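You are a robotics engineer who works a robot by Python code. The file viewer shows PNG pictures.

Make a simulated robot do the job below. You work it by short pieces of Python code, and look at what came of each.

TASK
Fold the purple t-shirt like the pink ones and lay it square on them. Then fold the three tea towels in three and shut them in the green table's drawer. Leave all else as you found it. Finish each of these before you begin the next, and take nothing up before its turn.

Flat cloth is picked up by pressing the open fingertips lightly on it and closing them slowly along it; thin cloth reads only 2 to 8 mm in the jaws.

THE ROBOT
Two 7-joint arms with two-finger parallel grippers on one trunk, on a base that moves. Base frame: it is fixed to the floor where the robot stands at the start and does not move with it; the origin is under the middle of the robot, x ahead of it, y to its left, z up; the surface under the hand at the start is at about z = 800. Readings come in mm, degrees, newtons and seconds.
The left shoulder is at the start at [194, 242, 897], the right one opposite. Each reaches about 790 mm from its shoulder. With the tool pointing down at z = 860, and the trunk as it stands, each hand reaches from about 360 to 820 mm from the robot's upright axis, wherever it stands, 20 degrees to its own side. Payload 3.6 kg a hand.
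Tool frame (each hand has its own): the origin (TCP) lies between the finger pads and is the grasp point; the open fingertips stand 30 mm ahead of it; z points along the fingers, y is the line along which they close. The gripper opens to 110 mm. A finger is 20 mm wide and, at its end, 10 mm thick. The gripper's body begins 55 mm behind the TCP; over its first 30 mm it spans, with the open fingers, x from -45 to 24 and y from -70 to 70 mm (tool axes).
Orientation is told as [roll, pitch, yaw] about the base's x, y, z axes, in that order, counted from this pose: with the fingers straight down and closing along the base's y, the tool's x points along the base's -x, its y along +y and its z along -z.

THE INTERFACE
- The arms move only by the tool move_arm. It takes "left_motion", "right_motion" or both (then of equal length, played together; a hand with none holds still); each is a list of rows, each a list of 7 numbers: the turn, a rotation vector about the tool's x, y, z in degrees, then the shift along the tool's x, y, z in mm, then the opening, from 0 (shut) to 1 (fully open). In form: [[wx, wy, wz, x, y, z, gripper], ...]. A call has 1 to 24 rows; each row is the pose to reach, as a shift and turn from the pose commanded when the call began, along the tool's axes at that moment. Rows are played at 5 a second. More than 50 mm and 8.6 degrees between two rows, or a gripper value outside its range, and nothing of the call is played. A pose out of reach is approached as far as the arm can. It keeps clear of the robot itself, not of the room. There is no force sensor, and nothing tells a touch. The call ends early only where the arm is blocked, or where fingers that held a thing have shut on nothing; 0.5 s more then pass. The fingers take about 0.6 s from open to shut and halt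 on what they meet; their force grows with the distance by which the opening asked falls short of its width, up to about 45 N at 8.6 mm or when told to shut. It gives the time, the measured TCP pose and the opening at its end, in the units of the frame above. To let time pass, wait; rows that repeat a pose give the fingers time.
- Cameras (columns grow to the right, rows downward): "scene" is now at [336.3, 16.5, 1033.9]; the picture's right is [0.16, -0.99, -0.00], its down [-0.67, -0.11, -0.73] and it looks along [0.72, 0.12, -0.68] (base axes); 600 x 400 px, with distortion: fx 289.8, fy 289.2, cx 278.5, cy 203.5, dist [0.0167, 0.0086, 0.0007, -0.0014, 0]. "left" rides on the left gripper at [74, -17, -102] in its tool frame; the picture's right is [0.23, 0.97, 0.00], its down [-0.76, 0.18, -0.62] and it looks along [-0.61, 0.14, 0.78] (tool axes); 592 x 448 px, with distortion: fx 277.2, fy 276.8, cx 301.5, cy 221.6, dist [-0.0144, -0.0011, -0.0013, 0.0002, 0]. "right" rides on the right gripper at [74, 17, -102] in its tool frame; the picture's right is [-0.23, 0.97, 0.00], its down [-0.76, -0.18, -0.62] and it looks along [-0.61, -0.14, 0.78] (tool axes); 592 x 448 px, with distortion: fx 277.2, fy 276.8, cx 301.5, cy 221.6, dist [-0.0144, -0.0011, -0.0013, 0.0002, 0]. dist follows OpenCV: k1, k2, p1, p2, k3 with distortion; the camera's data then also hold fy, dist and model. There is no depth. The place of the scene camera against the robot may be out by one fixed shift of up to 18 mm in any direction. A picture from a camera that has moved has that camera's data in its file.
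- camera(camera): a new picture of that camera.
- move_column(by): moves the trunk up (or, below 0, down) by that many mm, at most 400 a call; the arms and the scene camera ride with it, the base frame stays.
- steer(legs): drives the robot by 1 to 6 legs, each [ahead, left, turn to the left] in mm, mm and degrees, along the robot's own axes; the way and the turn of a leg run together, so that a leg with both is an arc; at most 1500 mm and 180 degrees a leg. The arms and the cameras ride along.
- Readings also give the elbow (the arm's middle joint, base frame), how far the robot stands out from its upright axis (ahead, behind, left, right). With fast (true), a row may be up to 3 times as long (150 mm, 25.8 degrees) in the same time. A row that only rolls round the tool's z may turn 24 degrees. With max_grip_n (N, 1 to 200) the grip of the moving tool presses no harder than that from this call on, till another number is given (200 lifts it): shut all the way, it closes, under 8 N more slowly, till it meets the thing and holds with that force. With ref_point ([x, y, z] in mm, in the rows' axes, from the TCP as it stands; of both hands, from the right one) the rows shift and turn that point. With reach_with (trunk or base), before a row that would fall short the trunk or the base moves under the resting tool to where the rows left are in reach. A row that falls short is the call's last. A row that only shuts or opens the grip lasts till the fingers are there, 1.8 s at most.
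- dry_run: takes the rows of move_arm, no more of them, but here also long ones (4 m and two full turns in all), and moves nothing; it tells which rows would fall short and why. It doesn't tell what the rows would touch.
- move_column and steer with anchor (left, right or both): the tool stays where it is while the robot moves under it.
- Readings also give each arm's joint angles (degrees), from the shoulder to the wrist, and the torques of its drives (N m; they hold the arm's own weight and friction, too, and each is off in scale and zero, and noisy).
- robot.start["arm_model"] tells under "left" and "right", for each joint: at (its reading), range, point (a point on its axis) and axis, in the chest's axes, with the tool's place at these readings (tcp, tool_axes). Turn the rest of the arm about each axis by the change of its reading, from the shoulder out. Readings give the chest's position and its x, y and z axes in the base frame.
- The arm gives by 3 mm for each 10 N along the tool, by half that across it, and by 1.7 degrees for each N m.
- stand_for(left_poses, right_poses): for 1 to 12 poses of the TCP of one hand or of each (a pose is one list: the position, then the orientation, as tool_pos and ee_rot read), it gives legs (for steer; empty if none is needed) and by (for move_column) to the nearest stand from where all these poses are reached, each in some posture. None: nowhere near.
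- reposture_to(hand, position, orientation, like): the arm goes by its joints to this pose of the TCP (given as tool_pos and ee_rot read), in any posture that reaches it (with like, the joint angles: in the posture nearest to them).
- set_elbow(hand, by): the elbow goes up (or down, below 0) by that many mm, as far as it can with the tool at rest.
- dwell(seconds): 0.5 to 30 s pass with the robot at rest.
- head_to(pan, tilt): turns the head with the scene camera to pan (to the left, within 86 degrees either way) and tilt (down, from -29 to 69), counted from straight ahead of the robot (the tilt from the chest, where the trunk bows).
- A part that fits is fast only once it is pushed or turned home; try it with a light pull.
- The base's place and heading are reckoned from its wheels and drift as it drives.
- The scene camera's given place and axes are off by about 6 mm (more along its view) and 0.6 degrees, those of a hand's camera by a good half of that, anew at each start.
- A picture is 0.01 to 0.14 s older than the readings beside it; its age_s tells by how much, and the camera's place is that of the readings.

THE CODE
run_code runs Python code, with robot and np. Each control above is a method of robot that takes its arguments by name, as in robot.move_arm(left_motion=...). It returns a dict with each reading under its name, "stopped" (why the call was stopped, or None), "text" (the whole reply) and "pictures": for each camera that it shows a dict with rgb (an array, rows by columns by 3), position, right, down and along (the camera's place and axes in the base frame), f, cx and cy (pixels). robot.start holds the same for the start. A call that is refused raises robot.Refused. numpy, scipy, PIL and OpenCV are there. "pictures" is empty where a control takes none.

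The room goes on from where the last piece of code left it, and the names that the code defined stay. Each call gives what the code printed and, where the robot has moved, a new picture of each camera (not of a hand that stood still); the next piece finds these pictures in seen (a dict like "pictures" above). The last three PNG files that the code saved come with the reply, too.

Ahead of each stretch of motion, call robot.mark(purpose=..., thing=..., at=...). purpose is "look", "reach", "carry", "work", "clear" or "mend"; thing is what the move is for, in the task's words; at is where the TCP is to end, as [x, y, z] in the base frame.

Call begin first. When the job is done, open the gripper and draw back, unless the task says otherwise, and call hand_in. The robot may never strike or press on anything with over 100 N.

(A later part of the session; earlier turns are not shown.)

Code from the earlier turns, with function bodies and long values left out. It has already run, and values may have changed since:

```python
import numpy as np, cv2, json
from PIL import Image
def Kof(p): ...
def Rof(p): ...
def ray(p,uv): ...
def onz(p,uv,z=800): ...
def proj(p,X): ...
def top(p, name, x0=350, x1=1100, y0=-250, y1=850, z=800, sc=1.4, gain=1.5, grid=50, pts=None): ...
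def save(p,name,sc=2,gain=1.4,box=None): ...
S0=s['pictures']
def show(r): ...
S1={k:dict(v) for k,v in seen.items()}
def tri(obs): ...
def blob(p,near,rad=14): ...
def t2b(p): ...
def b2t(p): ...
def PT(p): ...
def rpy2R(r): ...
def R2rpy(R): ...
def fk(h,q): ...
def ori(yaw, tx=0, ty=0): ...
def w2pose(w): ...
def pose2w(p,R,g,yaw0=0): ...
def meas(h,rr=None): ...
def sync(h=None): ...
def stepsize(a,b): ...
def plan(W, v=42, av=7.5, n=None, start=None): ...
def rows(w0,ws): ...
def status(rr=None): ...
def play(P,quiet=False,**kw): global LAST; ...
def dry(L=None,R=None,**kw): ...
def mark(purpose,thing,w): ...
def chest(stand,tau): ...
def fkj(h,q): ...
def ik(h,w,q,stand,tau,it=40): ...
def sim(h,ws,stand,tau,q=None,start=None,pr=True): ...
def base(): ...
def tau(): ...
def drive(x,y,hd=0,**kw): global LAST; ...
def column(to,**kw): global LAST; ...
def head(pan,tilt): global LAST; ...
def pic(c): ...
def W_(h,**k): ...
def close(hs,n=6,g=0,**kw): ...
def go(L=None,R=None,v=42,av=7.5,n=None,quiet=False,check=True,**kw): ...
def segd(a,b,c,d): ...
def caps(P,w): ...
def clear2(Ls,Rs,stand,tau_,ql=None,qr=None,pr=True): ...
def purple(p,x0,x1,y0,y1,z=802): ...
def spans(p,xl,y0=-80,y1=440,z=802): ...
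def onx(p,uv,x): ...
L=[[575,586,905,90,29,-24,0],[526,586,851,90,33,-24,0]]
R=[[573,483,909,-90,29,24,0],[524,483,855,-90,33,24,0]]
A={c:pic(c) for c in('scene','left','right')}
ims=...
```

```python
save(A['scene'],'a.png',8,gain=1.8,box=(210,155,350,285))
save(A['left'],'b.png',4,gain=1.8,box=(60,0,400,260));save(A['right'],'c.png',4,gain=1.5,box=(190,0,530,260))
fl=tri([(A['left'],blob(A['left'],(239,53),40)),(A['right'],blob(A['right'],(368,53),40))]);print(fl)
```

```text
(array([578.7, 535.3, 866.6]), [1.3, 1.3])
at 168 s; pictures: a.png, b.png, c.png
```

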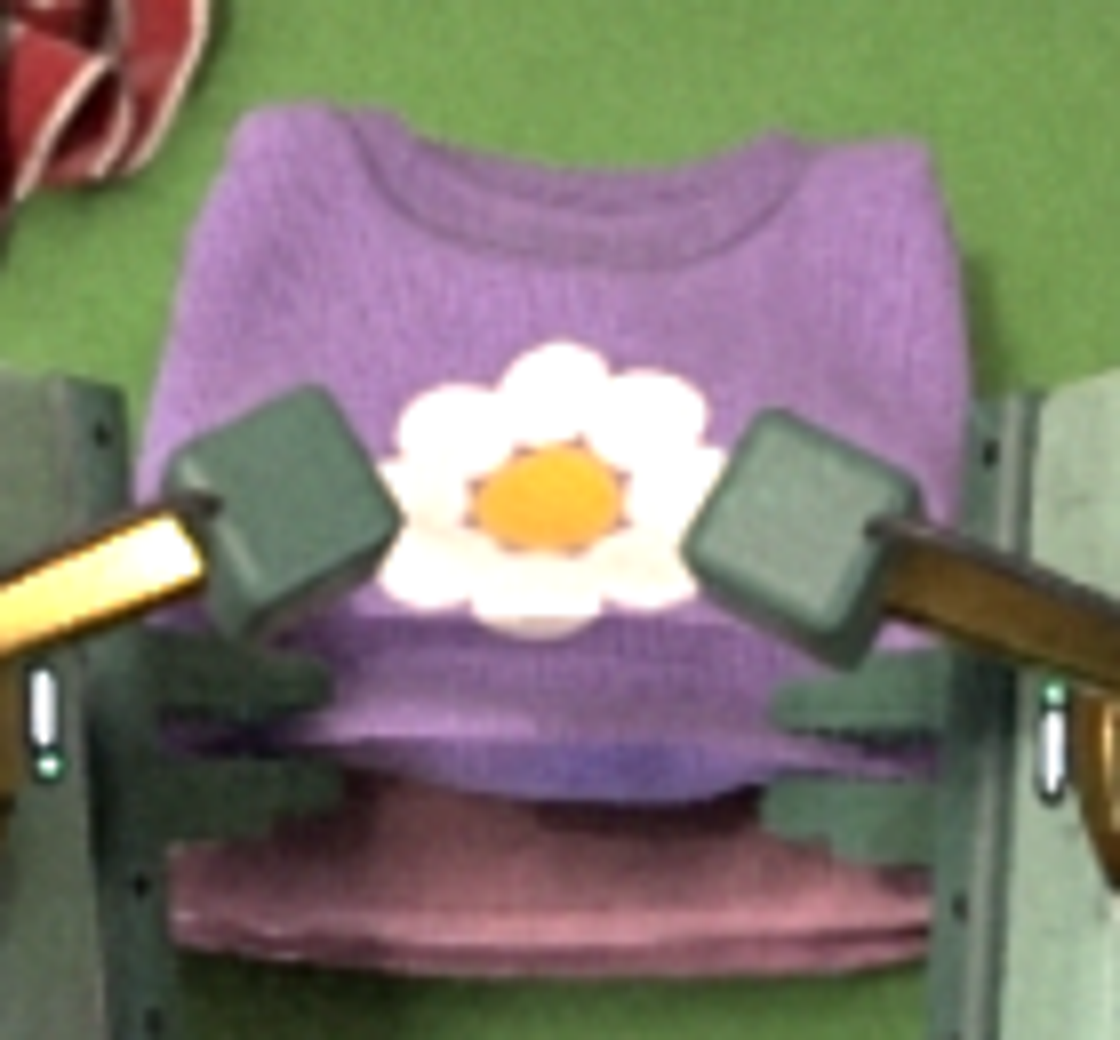

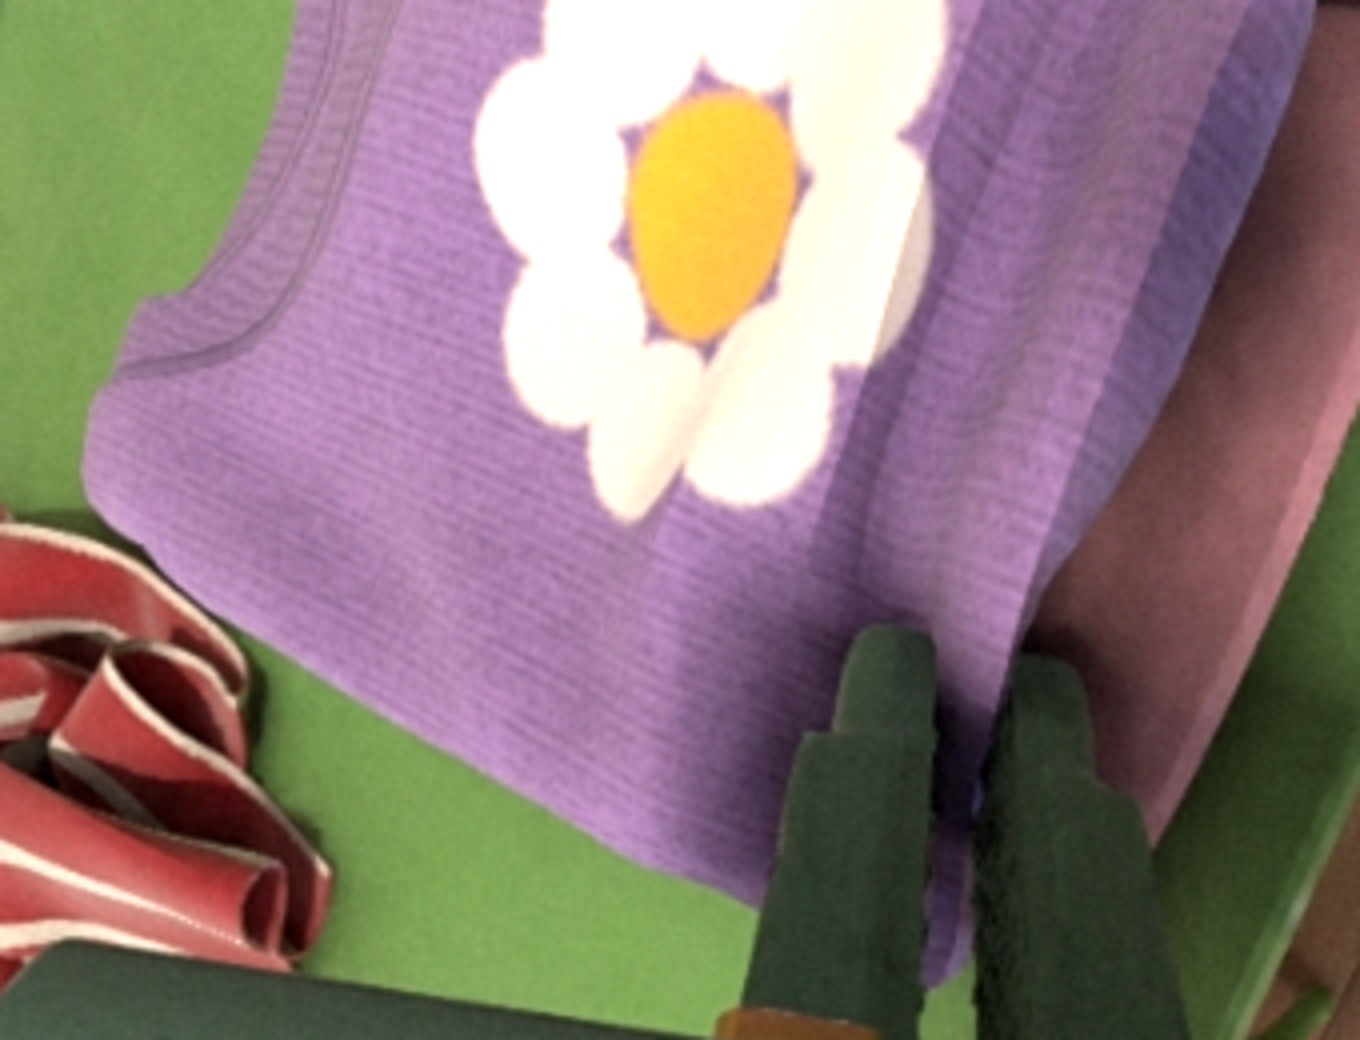

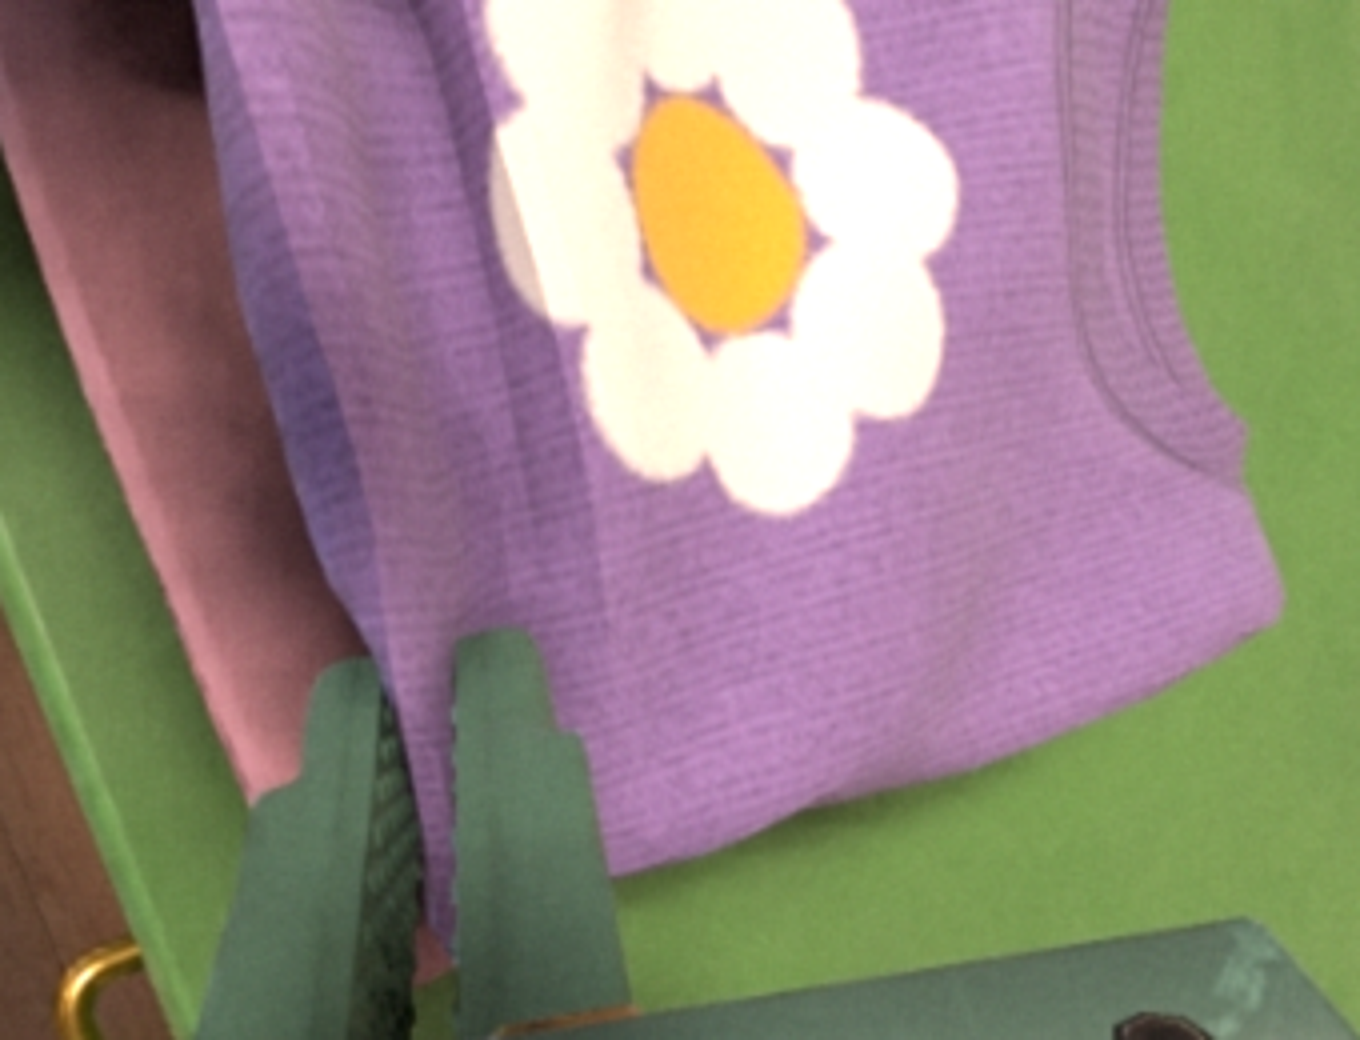

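```python
mark('clear','purple t-shirt',[560,660,960])
L=[W_('left',x=517,tx=31),W_('left',x=514,z=853,tx=30,g=24),[488,600,862,90,20,-24,28],[485,630,900,90,10,-22,30],[560,670,950,90,0,-15,34]]
R=[W_('right',x=515,tx=31),W_('right',x=512,z=857,tx=30,g=24),[486,469,866,-90,20,24,28],[483,440,904,-90,10,22,30],[560,400,955,-90,0,15,34]]
go(L,R,v=[10,20,18,30,42],n=[0,2,0,0,0])
A={c:pic(c) for c in('scene','left','right')}
save(A['scene'],'a.png',8,gain=1.6,box=(205,150,355,295))
```

```text
left cmd [560. 670. 950.  90.  -0. -15.  34.] meas [559.4 670.3 949.6  89.9  -0.2 -15.1  34.4] q [ 121   41 -101  100  -95   90  -60] tq [14.43, -0.38, 7.72, -1.89]
right cmd [560. 400. 955. -90.  -0.  15.  34.] meas [559.8 401.3 955.4 -90.1  -0.1  15.1  34. ] q [ 114   41  -91  101 -103   97  -59] tq [15.23, -0.76, 7.73, 0.55]
base [ 33.5 529.1] 0.0 trunk [-215.0, 548.0] t 171.2 stopped None
at 171 s; pictures: scene, right, left, a.png
```

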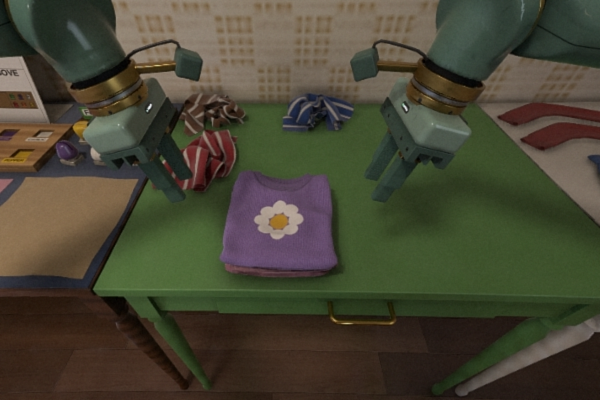

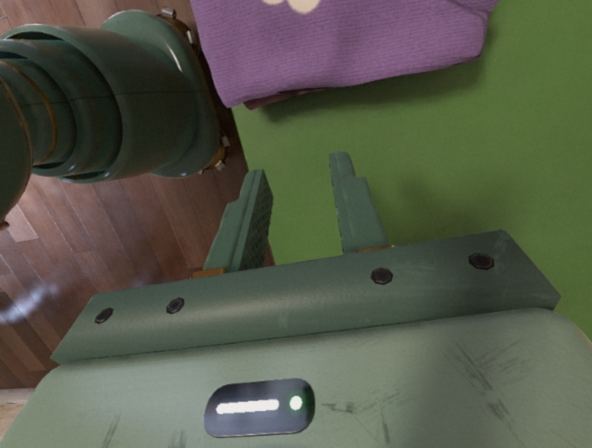

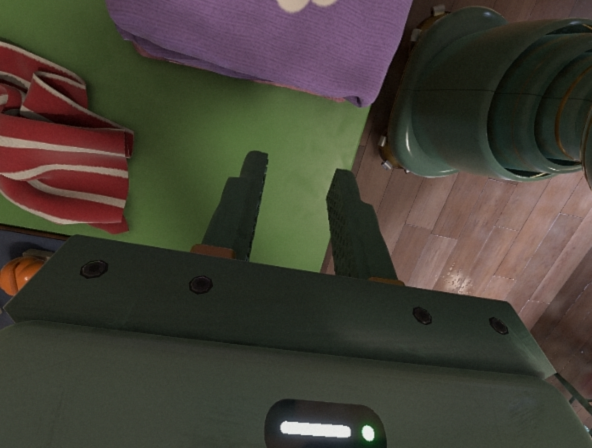

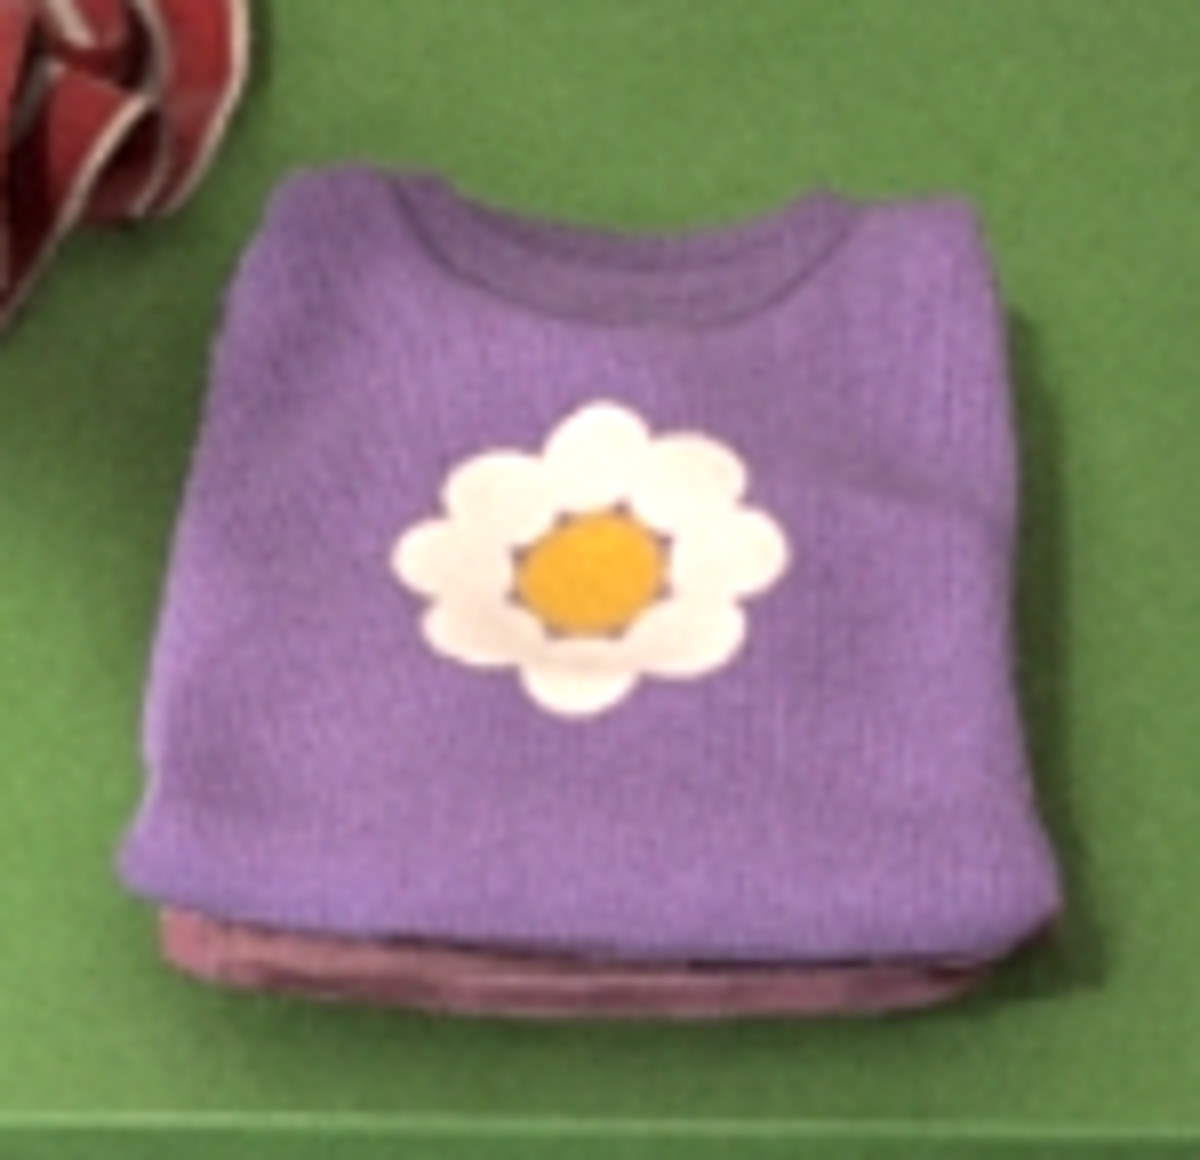

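```python
ims=[top(A[c],'c.png',x0=460,x1=780,y0=400,y1=660,sc=2,z=z,grid=20,gain=1.6) for c,z in(('left',848),('scene',853),('right',853))]
Image.fromarray(np.hstack(ims)).save('c.png')
save(A['left'],'a.png',4.5,gain=2.2,box=(90,0,430,130));save(A['right'],'b.png',4.5,gain=1.8,box=(180,0,520,130))
sc=lambda x,y:(205+x/8,150+y/8)
print('LN',tri([(A['scene'],sc(125,875)),(A['left'],(368,105))]),'RN',tri([(A['scene'],sc(1055,905)),(A['right'],(229,107))]))
```

```text
LN (array([506. , 623.3, 846. ]), [1.1, 1.1]) RN (array([499.4, 445.8, 848.4]), [3.3, 3.3])
at 171 s; pictures: c.png, a.png, b.png
```

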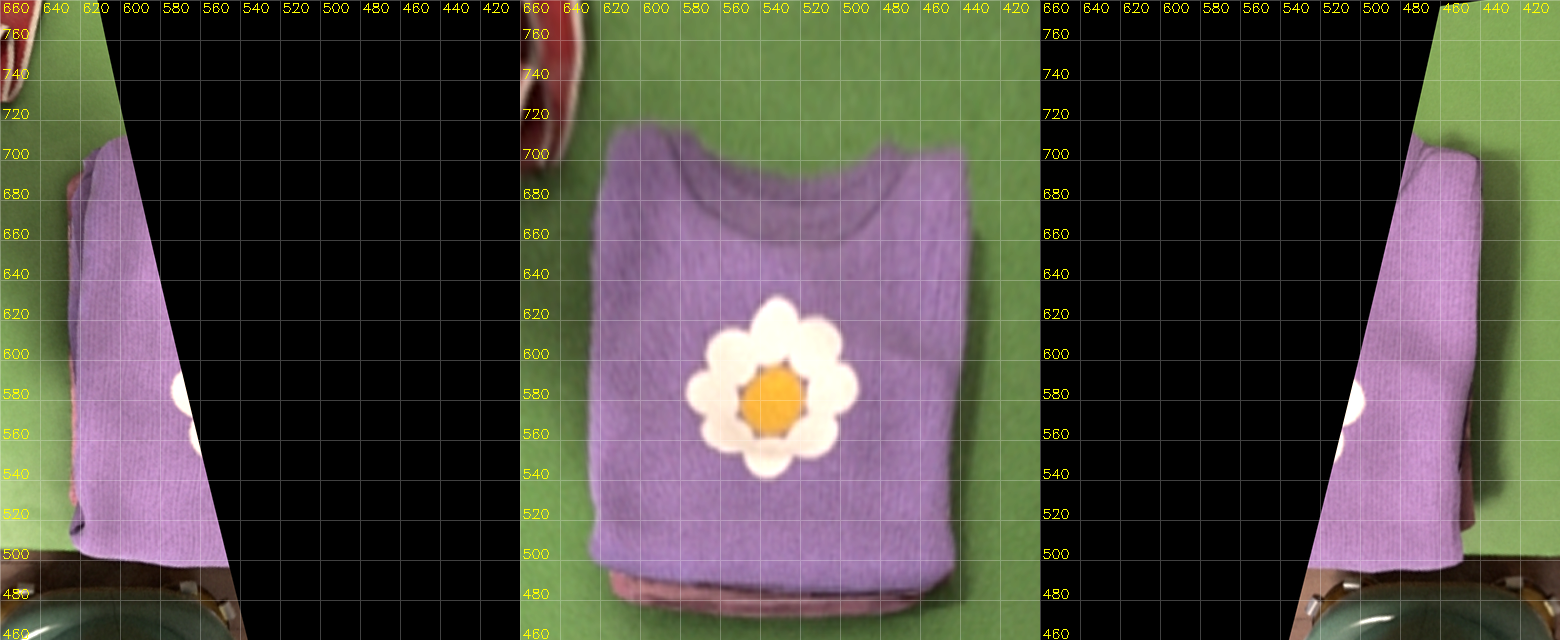

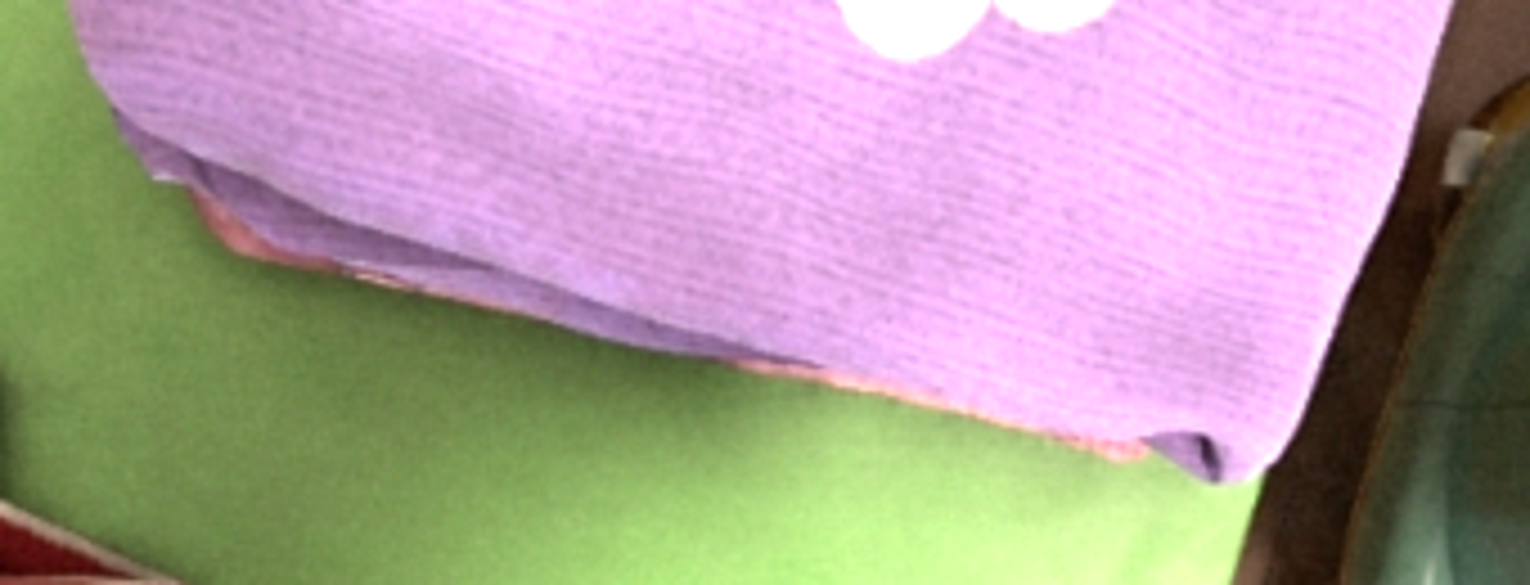

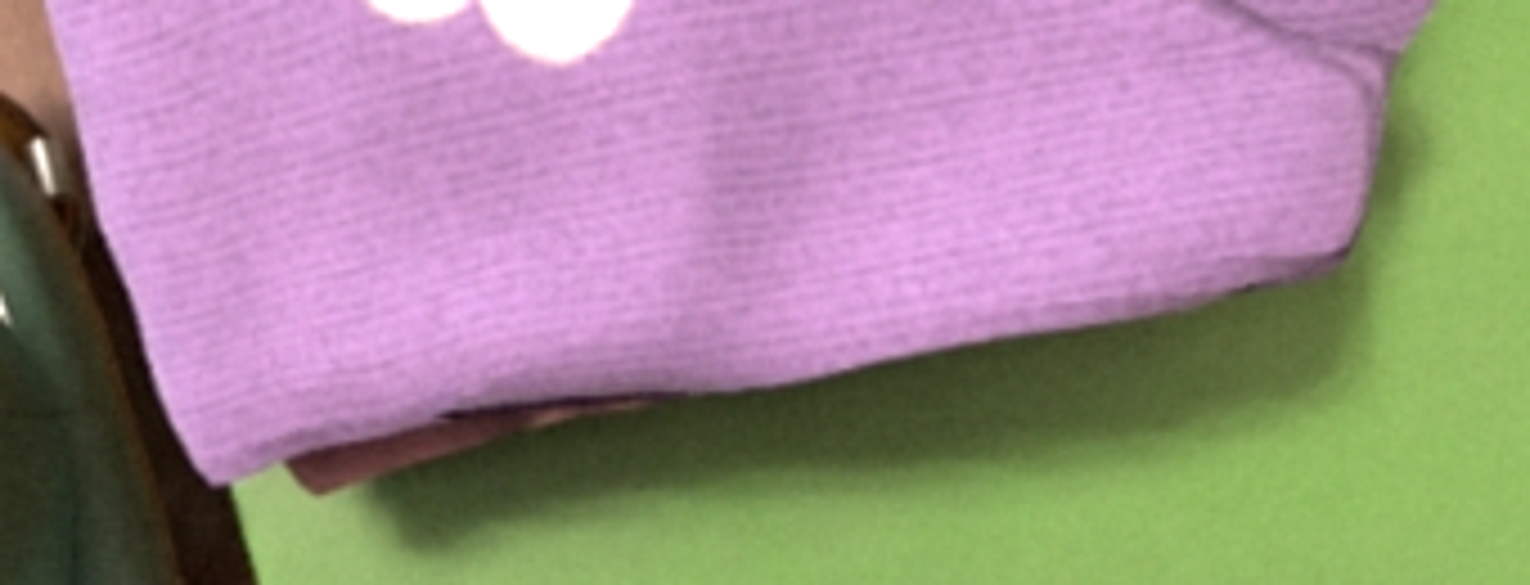

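```python
mark('reach','red tea towel',[700,760,1010])
go([[600,720,985,50,8,-8,34],[660,760,990,20,10,0,34]],[[640,400,985,-50,8,8,34],[800,430,990,-20,22,0,34]],v=42)
B1={c:pic(c) for c in('scene','left','right')}
save(B1['scene'],'a.png',7,gain=1.7,box=(145,80,365,200))
```

```text
left cmd [660. 760. 990.  20.  10.   0.  34.] meas [659.2 759.9 990.2  19.9  10.   -0.3  34.4] q [ 131   34 -114   81 -102   95 -147] tq [15.0, -1.19, 6.96, -2.42]
right cmd [800. 430. 990. -20.  22.  -0.  34.] meas [799.1 430.5 990.3 -19.8  22.2  -0.   34. ] q [ 116   -3 -104   21 -108   91 -162] tq [21.45, 0.18, 2.53, -0.9]
base [ 33.5 529. ] 0.0 trunk [-215.0, 548.0] t 174.1 stopped None
at 174 s; pictures: scene, right, left, a.png
```

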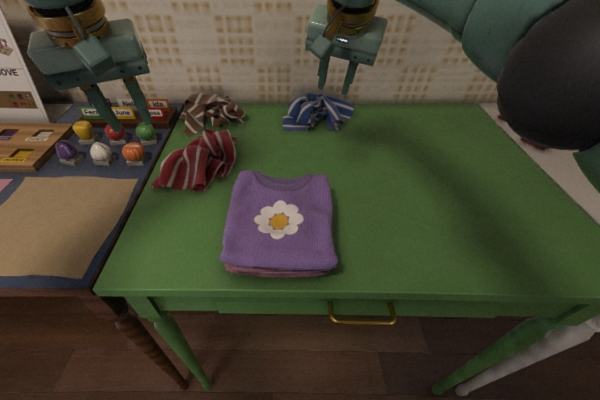

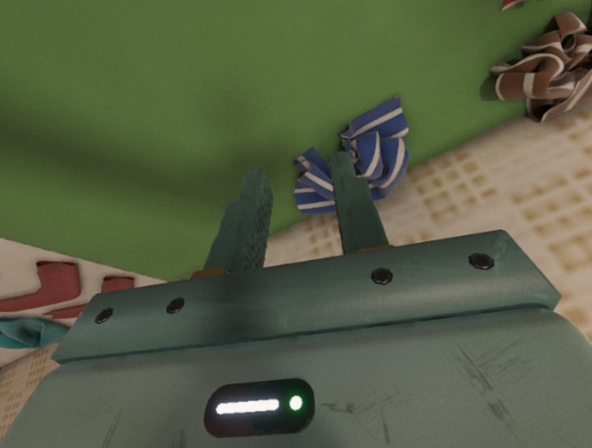

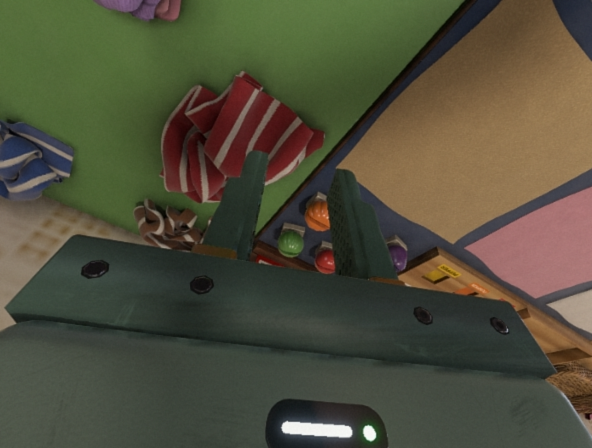

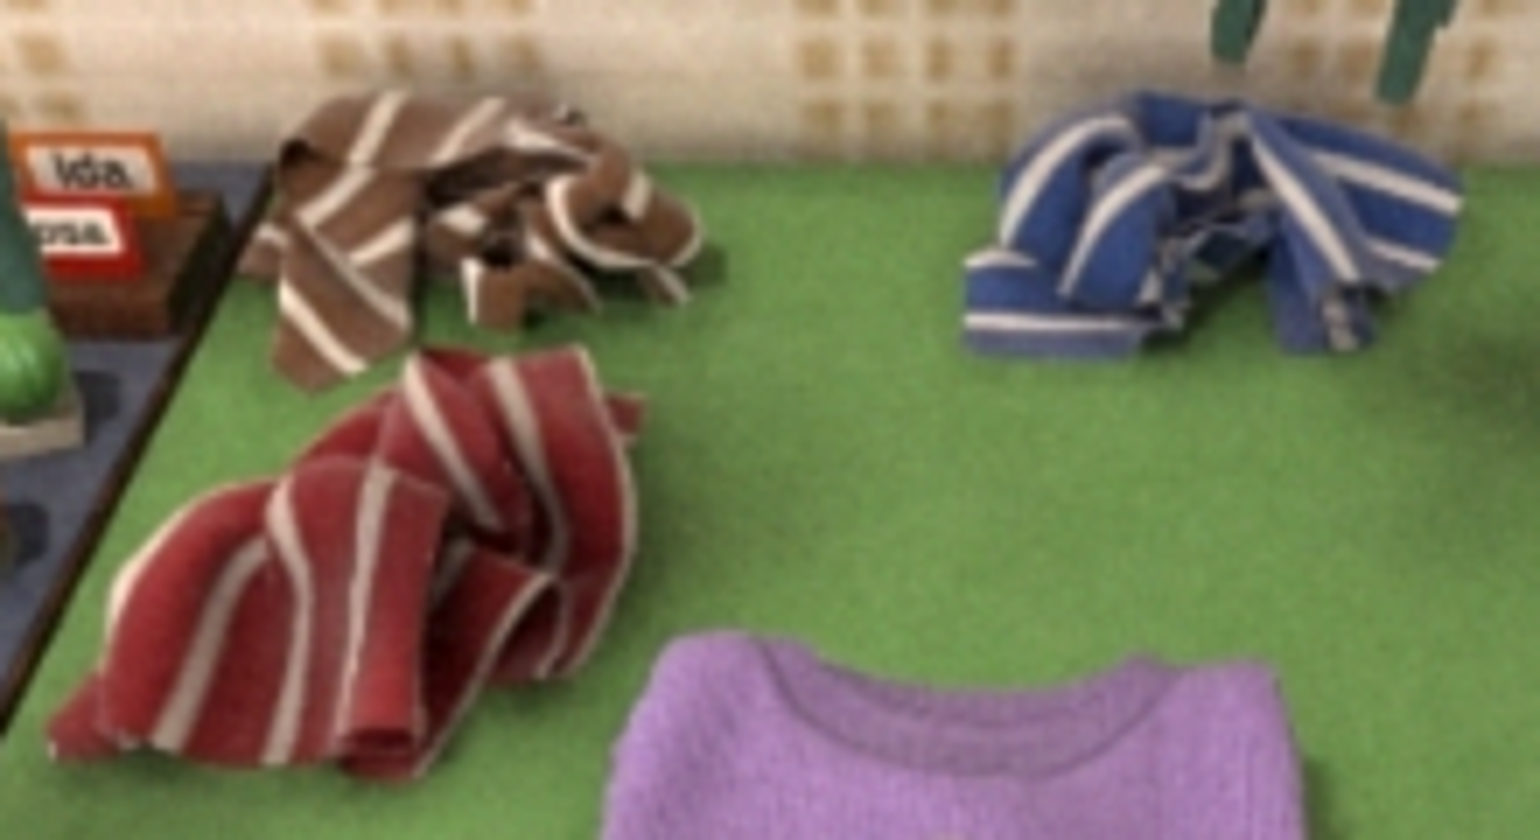

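```python
top(B1['left'],'a.png',x0=660,x1=980,y0=600,y1=880,sc=4,z=805,grid=20,gain=1.9)
top(B1['right'],'b.png',x0=900,x1=1200,y0=290,y1=590,sc=4,z=808,grid=20,gain=1.7)
```

```text
at 174 s; pictures: a.png, b.png
```

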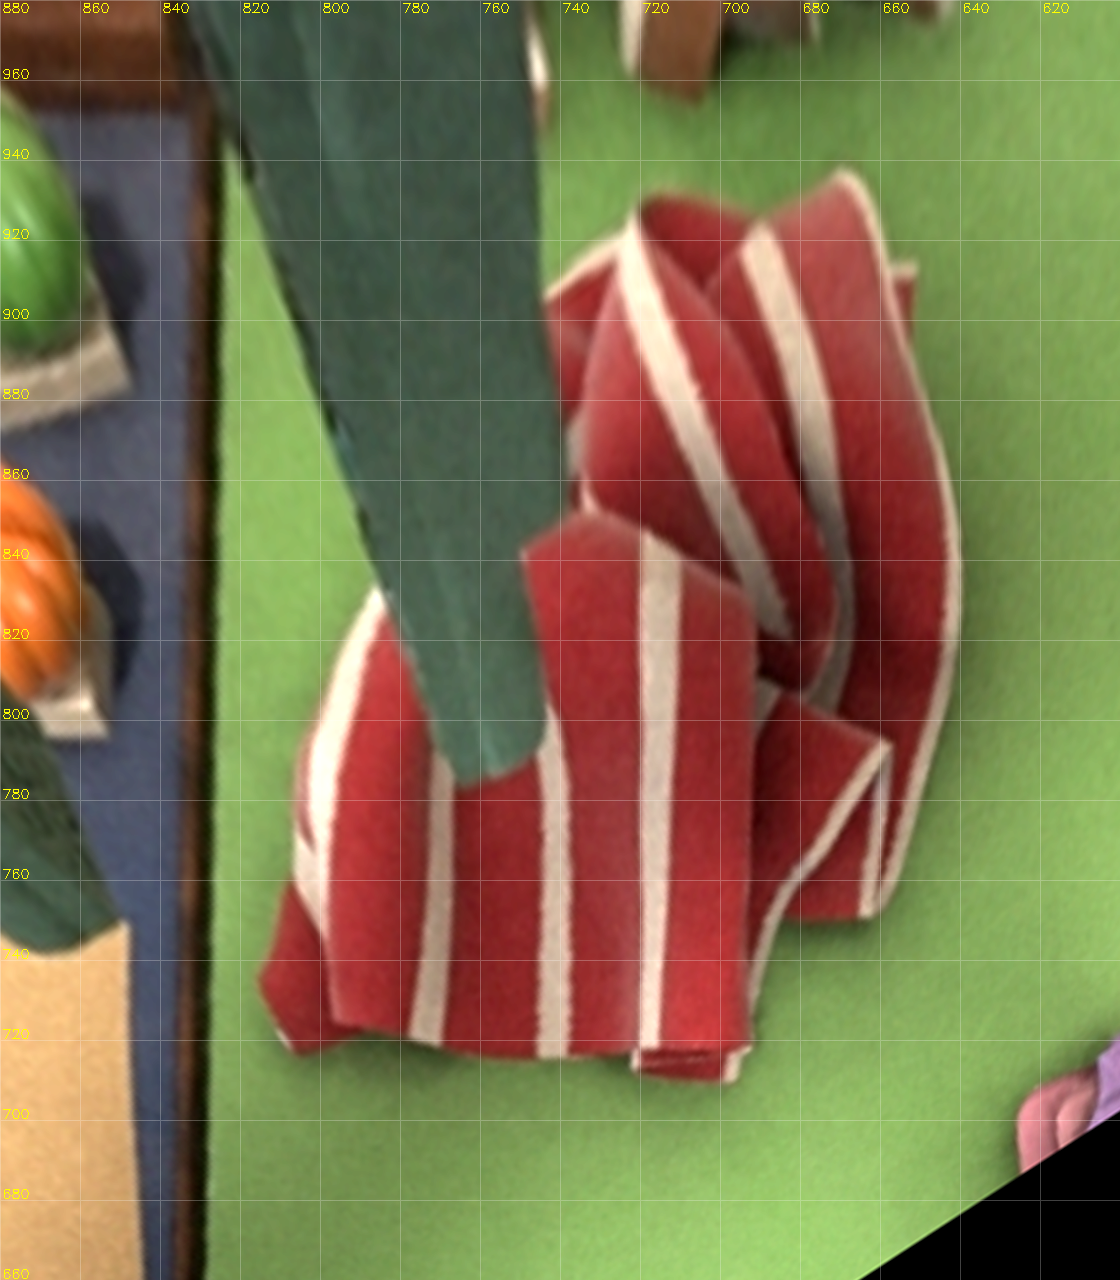

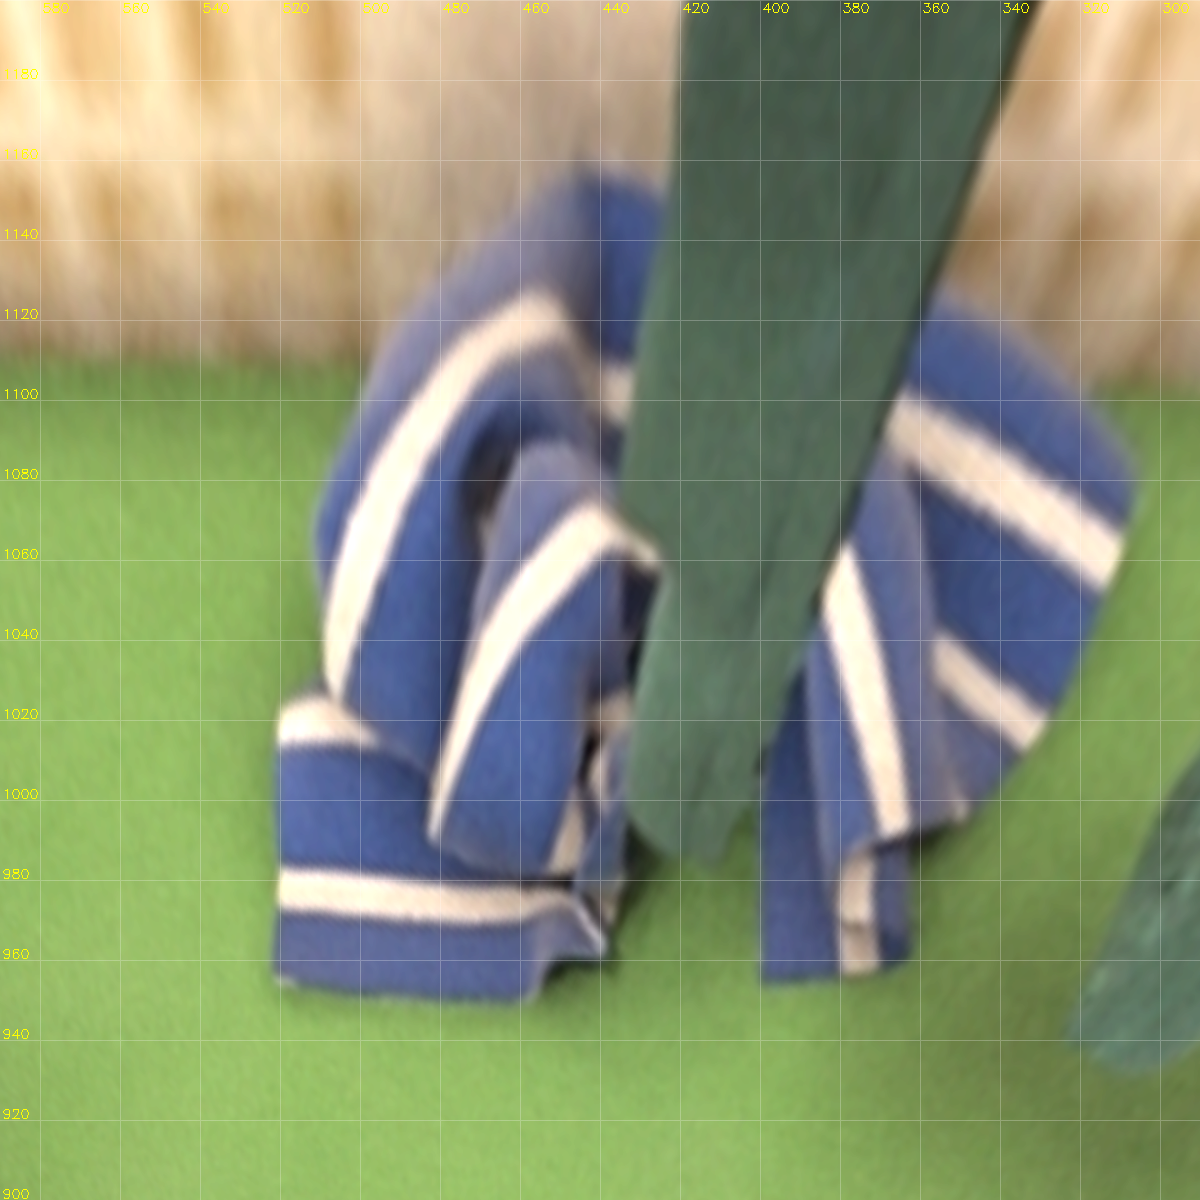

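```python
mark('reach','red tea towel',[722,800,830])
go([[700,790,880,20,5,0,30]],[[700,400,990,-20,10,0,34]],v=35)
B2={c:pic(c) for c in('scene','left')}
top(B2['left'],'a.png',x0=680,x1=840,y0=660,y1=850,sc=6,z=802,grid=20,gain=2)
save(B2['left'],'b.png',3.5,gain=2,box=(60,0,460,270))
```

```text
left cmd [700. 790. 880.  20.   5.   0.  30.] meas [699.2 790.4 879.8  19.8   5.2  -0.2  31.4] q [ 116   30 -115   63 -100   88 -156] tq [17.66, 0.18, 6.13, -1.87]
right cmd [700. 400. 990. -20.  10.   0.  34.] meas [699.7 401.3 990.4 -19.8  10.1   0.   34. ] q [ 124   17 -106   63 -106  100 -148] tq [18.69, -0.67, 5.54, -0.99]
base [ 33.5 529.1] 0.0 trunk [-215.0, 548.0] t 175.5 stopped None
at 176 s; pictures: scene, right, left, a.png, b.png
```

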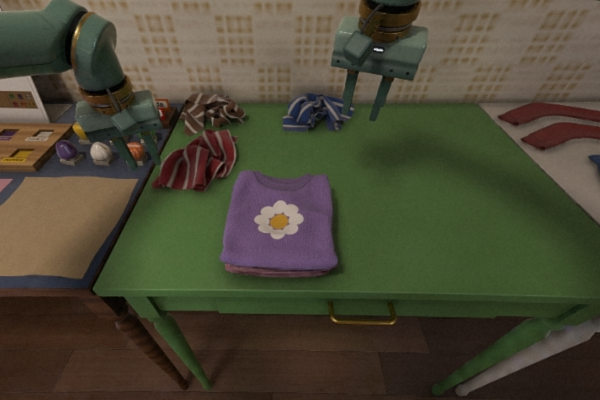

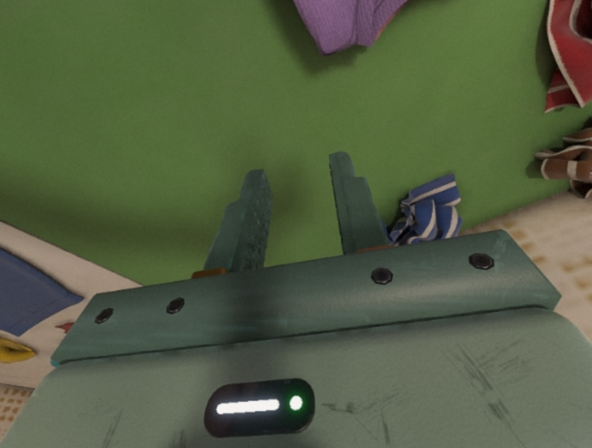

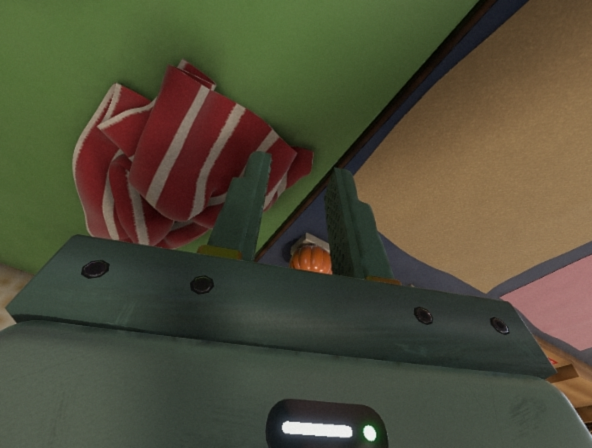

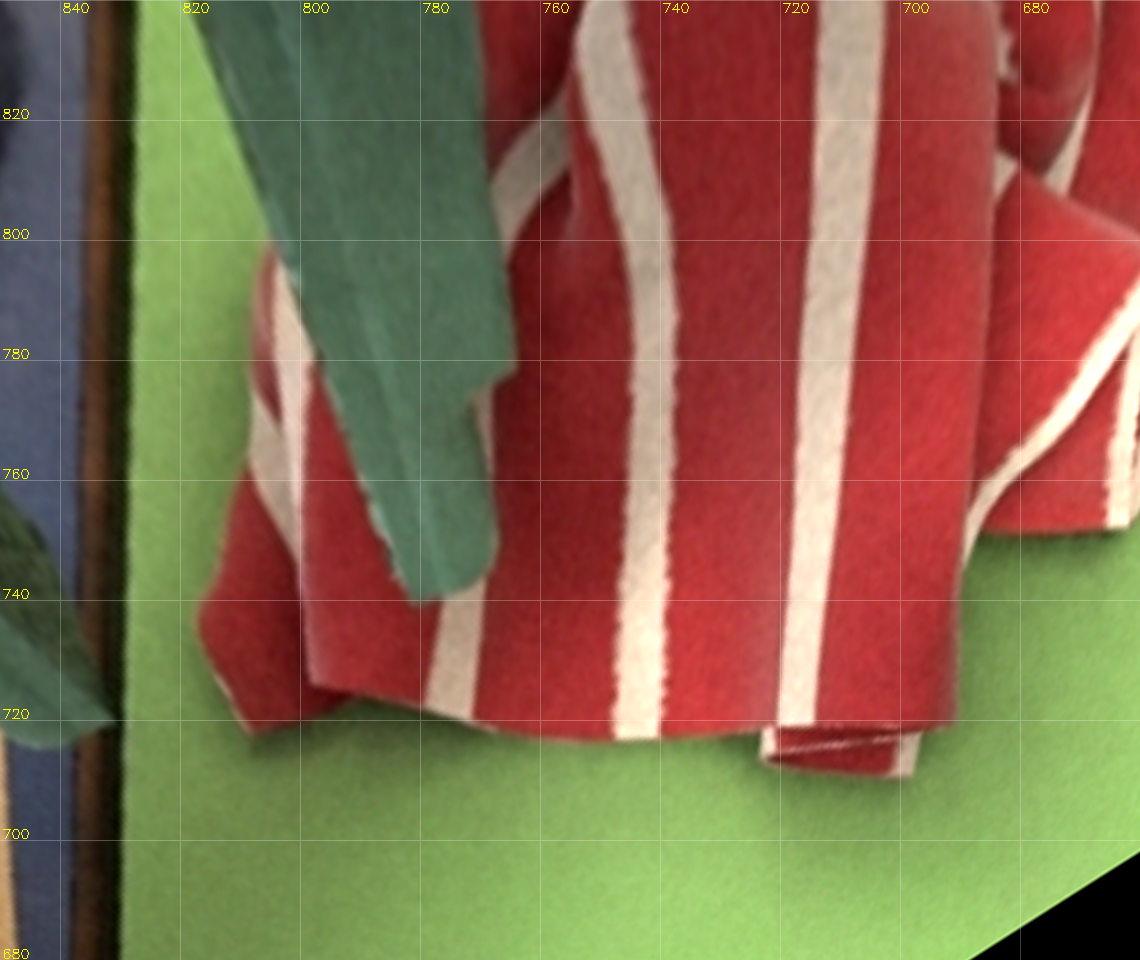

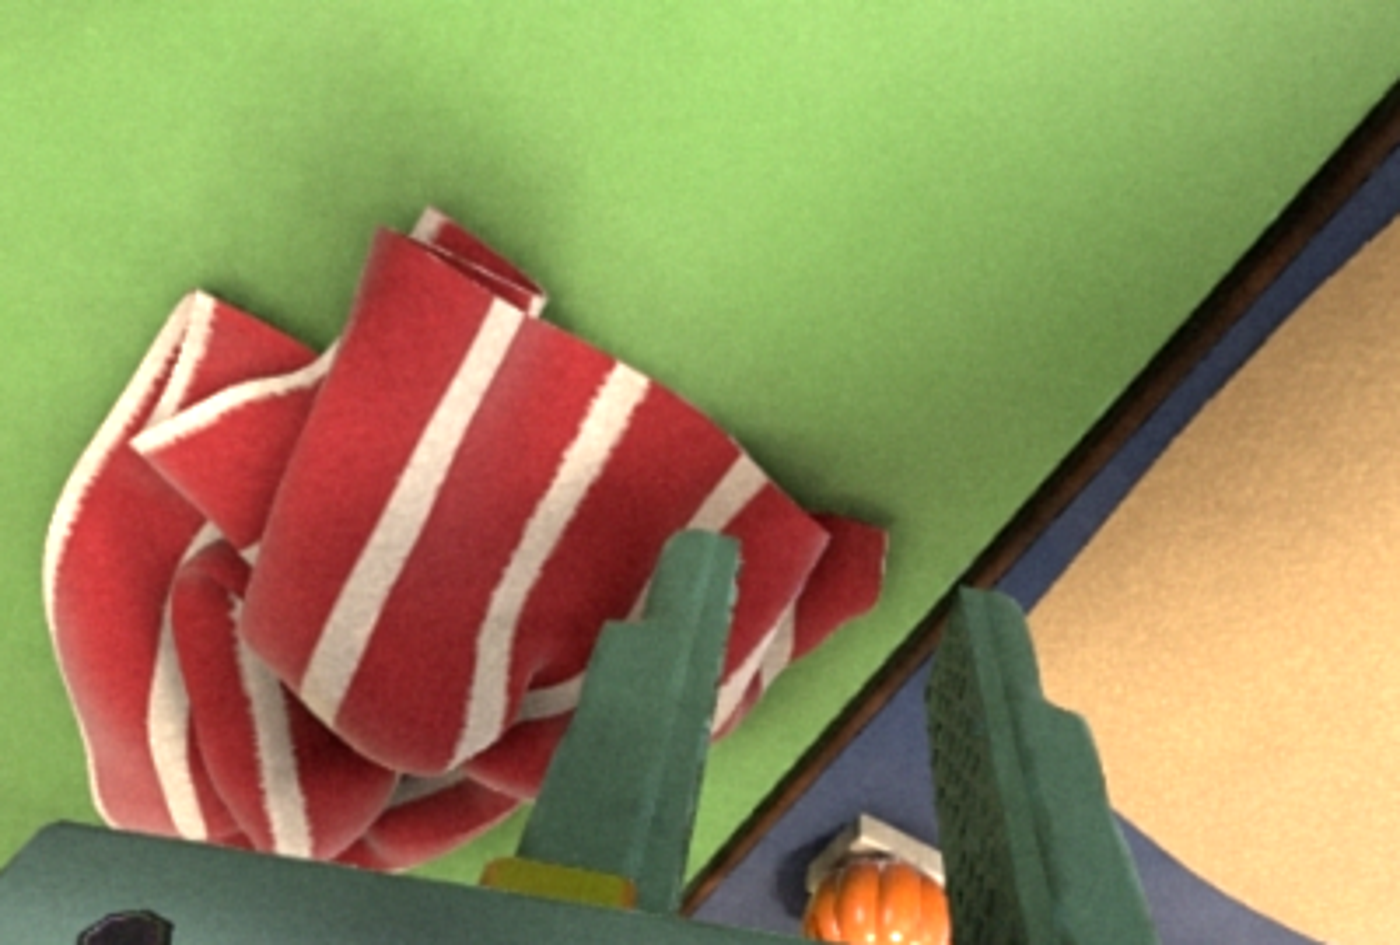

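```python
def tv(p,x,y,z): return proj(p,[x,y,z])[0]
def tri2(*obs):
    X,e=tri([(p,tv(p,*q)) if len(q)==3 else (p,q) for p,q in obs]); return np.round(X,0),e
scn=lambda x,y:(145+x/7-0.43,80+y/7-0.43)
for n,a,b,c in [('s1',(718,717.5,805),(719,717.5,802),(345,735)),('s2',(716,741.5,805),(717,743.5,802),(275,762)),('s3',(719,773,805),(721,775,802),(170,745)),('D',(709,696,805),(711,698,802),(420,777)),('tip',(716,806,805),(718,808,802),(52,755))]:
    print(n,tri2((B1['left'],a),(B2['left'],b)),tri2((B2['left'],b),(B1['scene'],scn(*c))))
P0=PT(S0['scene']);P1=PT(S1['scene']);PL0=PT(S0['left'])
print('handle R bend',tri([(P0,(125,276)),(P1,(249,233)),(PL0,(293,185))]))
print('handle L bend',tri([(P0,(63,252)),(P1,(218,215)),(PL0,(349,205))]))
print('handle R root',tri([(P0,(146,256)),(P1,(260,225)),(PL0,(288,198))]))
print('handle L root',tri([(P0,(82,235)),(P1,(225,206)),(PL0,(343,218))]))
print('drawer BR',tri([(P0,(299,326)),(P1,(338,280))]))
for uv in[(219,312),(497,317),(333,322),(393,324),(330,303),(390,303)]: print(uv,onx(B1['scene'],uv,488),onx(B1['scene'],uv,452))
save(B1['scene'],'a.png',3.5,gain=2,box=(130,270,580,400))
```

```text
s1 (array([719., 717., 802.]), [0.2, 0.2]) (array([715., 718., 813.]), [1.3, 1.3])
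s2 (array([725., 743., 785.]), [0.3, 0.3]) (array([719., 743., 799.]), [0.3, 0.3])
s3 (array([734., 778., 775.]), [0.2, 0.2]) (array([720., 774., 805.]), [0.2, 0.2])
D (array([716., 695., 789.]), [0.2, 0.2]) (array([713., 697., 798.]), [0.3, 0.3])
tip (array([753., 829., 727.]), [0.6, 0.6]) (array([716., 808., 805.]), [1.4, 1.4])
handle R bend (array([451.8, 324.9, 733.4]), [4.0, 5.5, 6.6])
handle L bend (array([455.1, 427.6, 727. ]), [1.3, 2.2, 3.4])
handle R root (array([490.4, 328.4, 719. ]), [1.2, 2.3, 3.4])
handle L root (array([488.9, 435.5, 720.9]), [1.1, 1.3, 2.3])
drawer BR (array([520.7, 117.7, 603.5]), [1.2, 1.2])
(219, 312) [488.  646.4 692. ] [452.  628.9 774.9]
(497, 317) [488.  117.1 683.7] [452.  180.2 767.9]
(333, 322) [488. 423. 648.] [452.  439.5 737.6]
(393, 324) [488.  300.9 641.4] [452.  336.  732.1]
(330, 303) [488.  439.8 732.8] [452.  453.7 809.5]
(390, 303) [488.  332.5 735.2] [452.  362.8 811.6]
at 176 s; pictures: a.png
```

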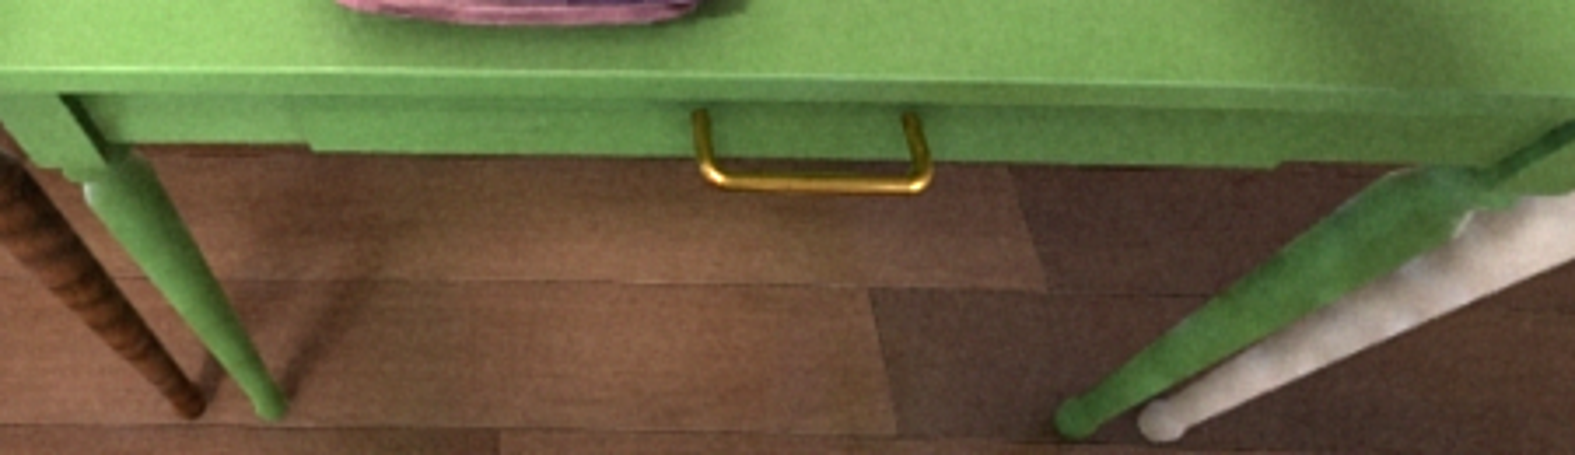

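```python
mark('reach','red tea towel',[733,750,827])
go([[726,755,840,10,14,0,28],[733,750,812,5,16,0,28],[733,750,796.5,5,16,0,28]],v=[35,25,10])
p=pic('left');save(p,'a.png',3,gain=2,box=(150,60,450,280))
```

```text
left cmd [733.  750.  796.5   5.   16.    0.   28. ] meas [732.9 750.  797.    5.   16.1  -0.1  28.3] q [ 106   26 -114   63 -107   68 -154] tq [16.67, 0.12, 5.99, -1.75]
right cmd [700. 400. 990. -20.  10.   0.  34.] meas [699.5 400.8 990.4 -19.9  10.1   0.   34. ] q [ 124   17 -106   63 -106  100 -148] tq [18.71, -0.47, 5.93, -0.78]
base [ 33.5 529.1] 0.0 trunk [-215.0, 548.0] t 177.2 stopped None
at 177 s; pictures: scene, left, a.png
```

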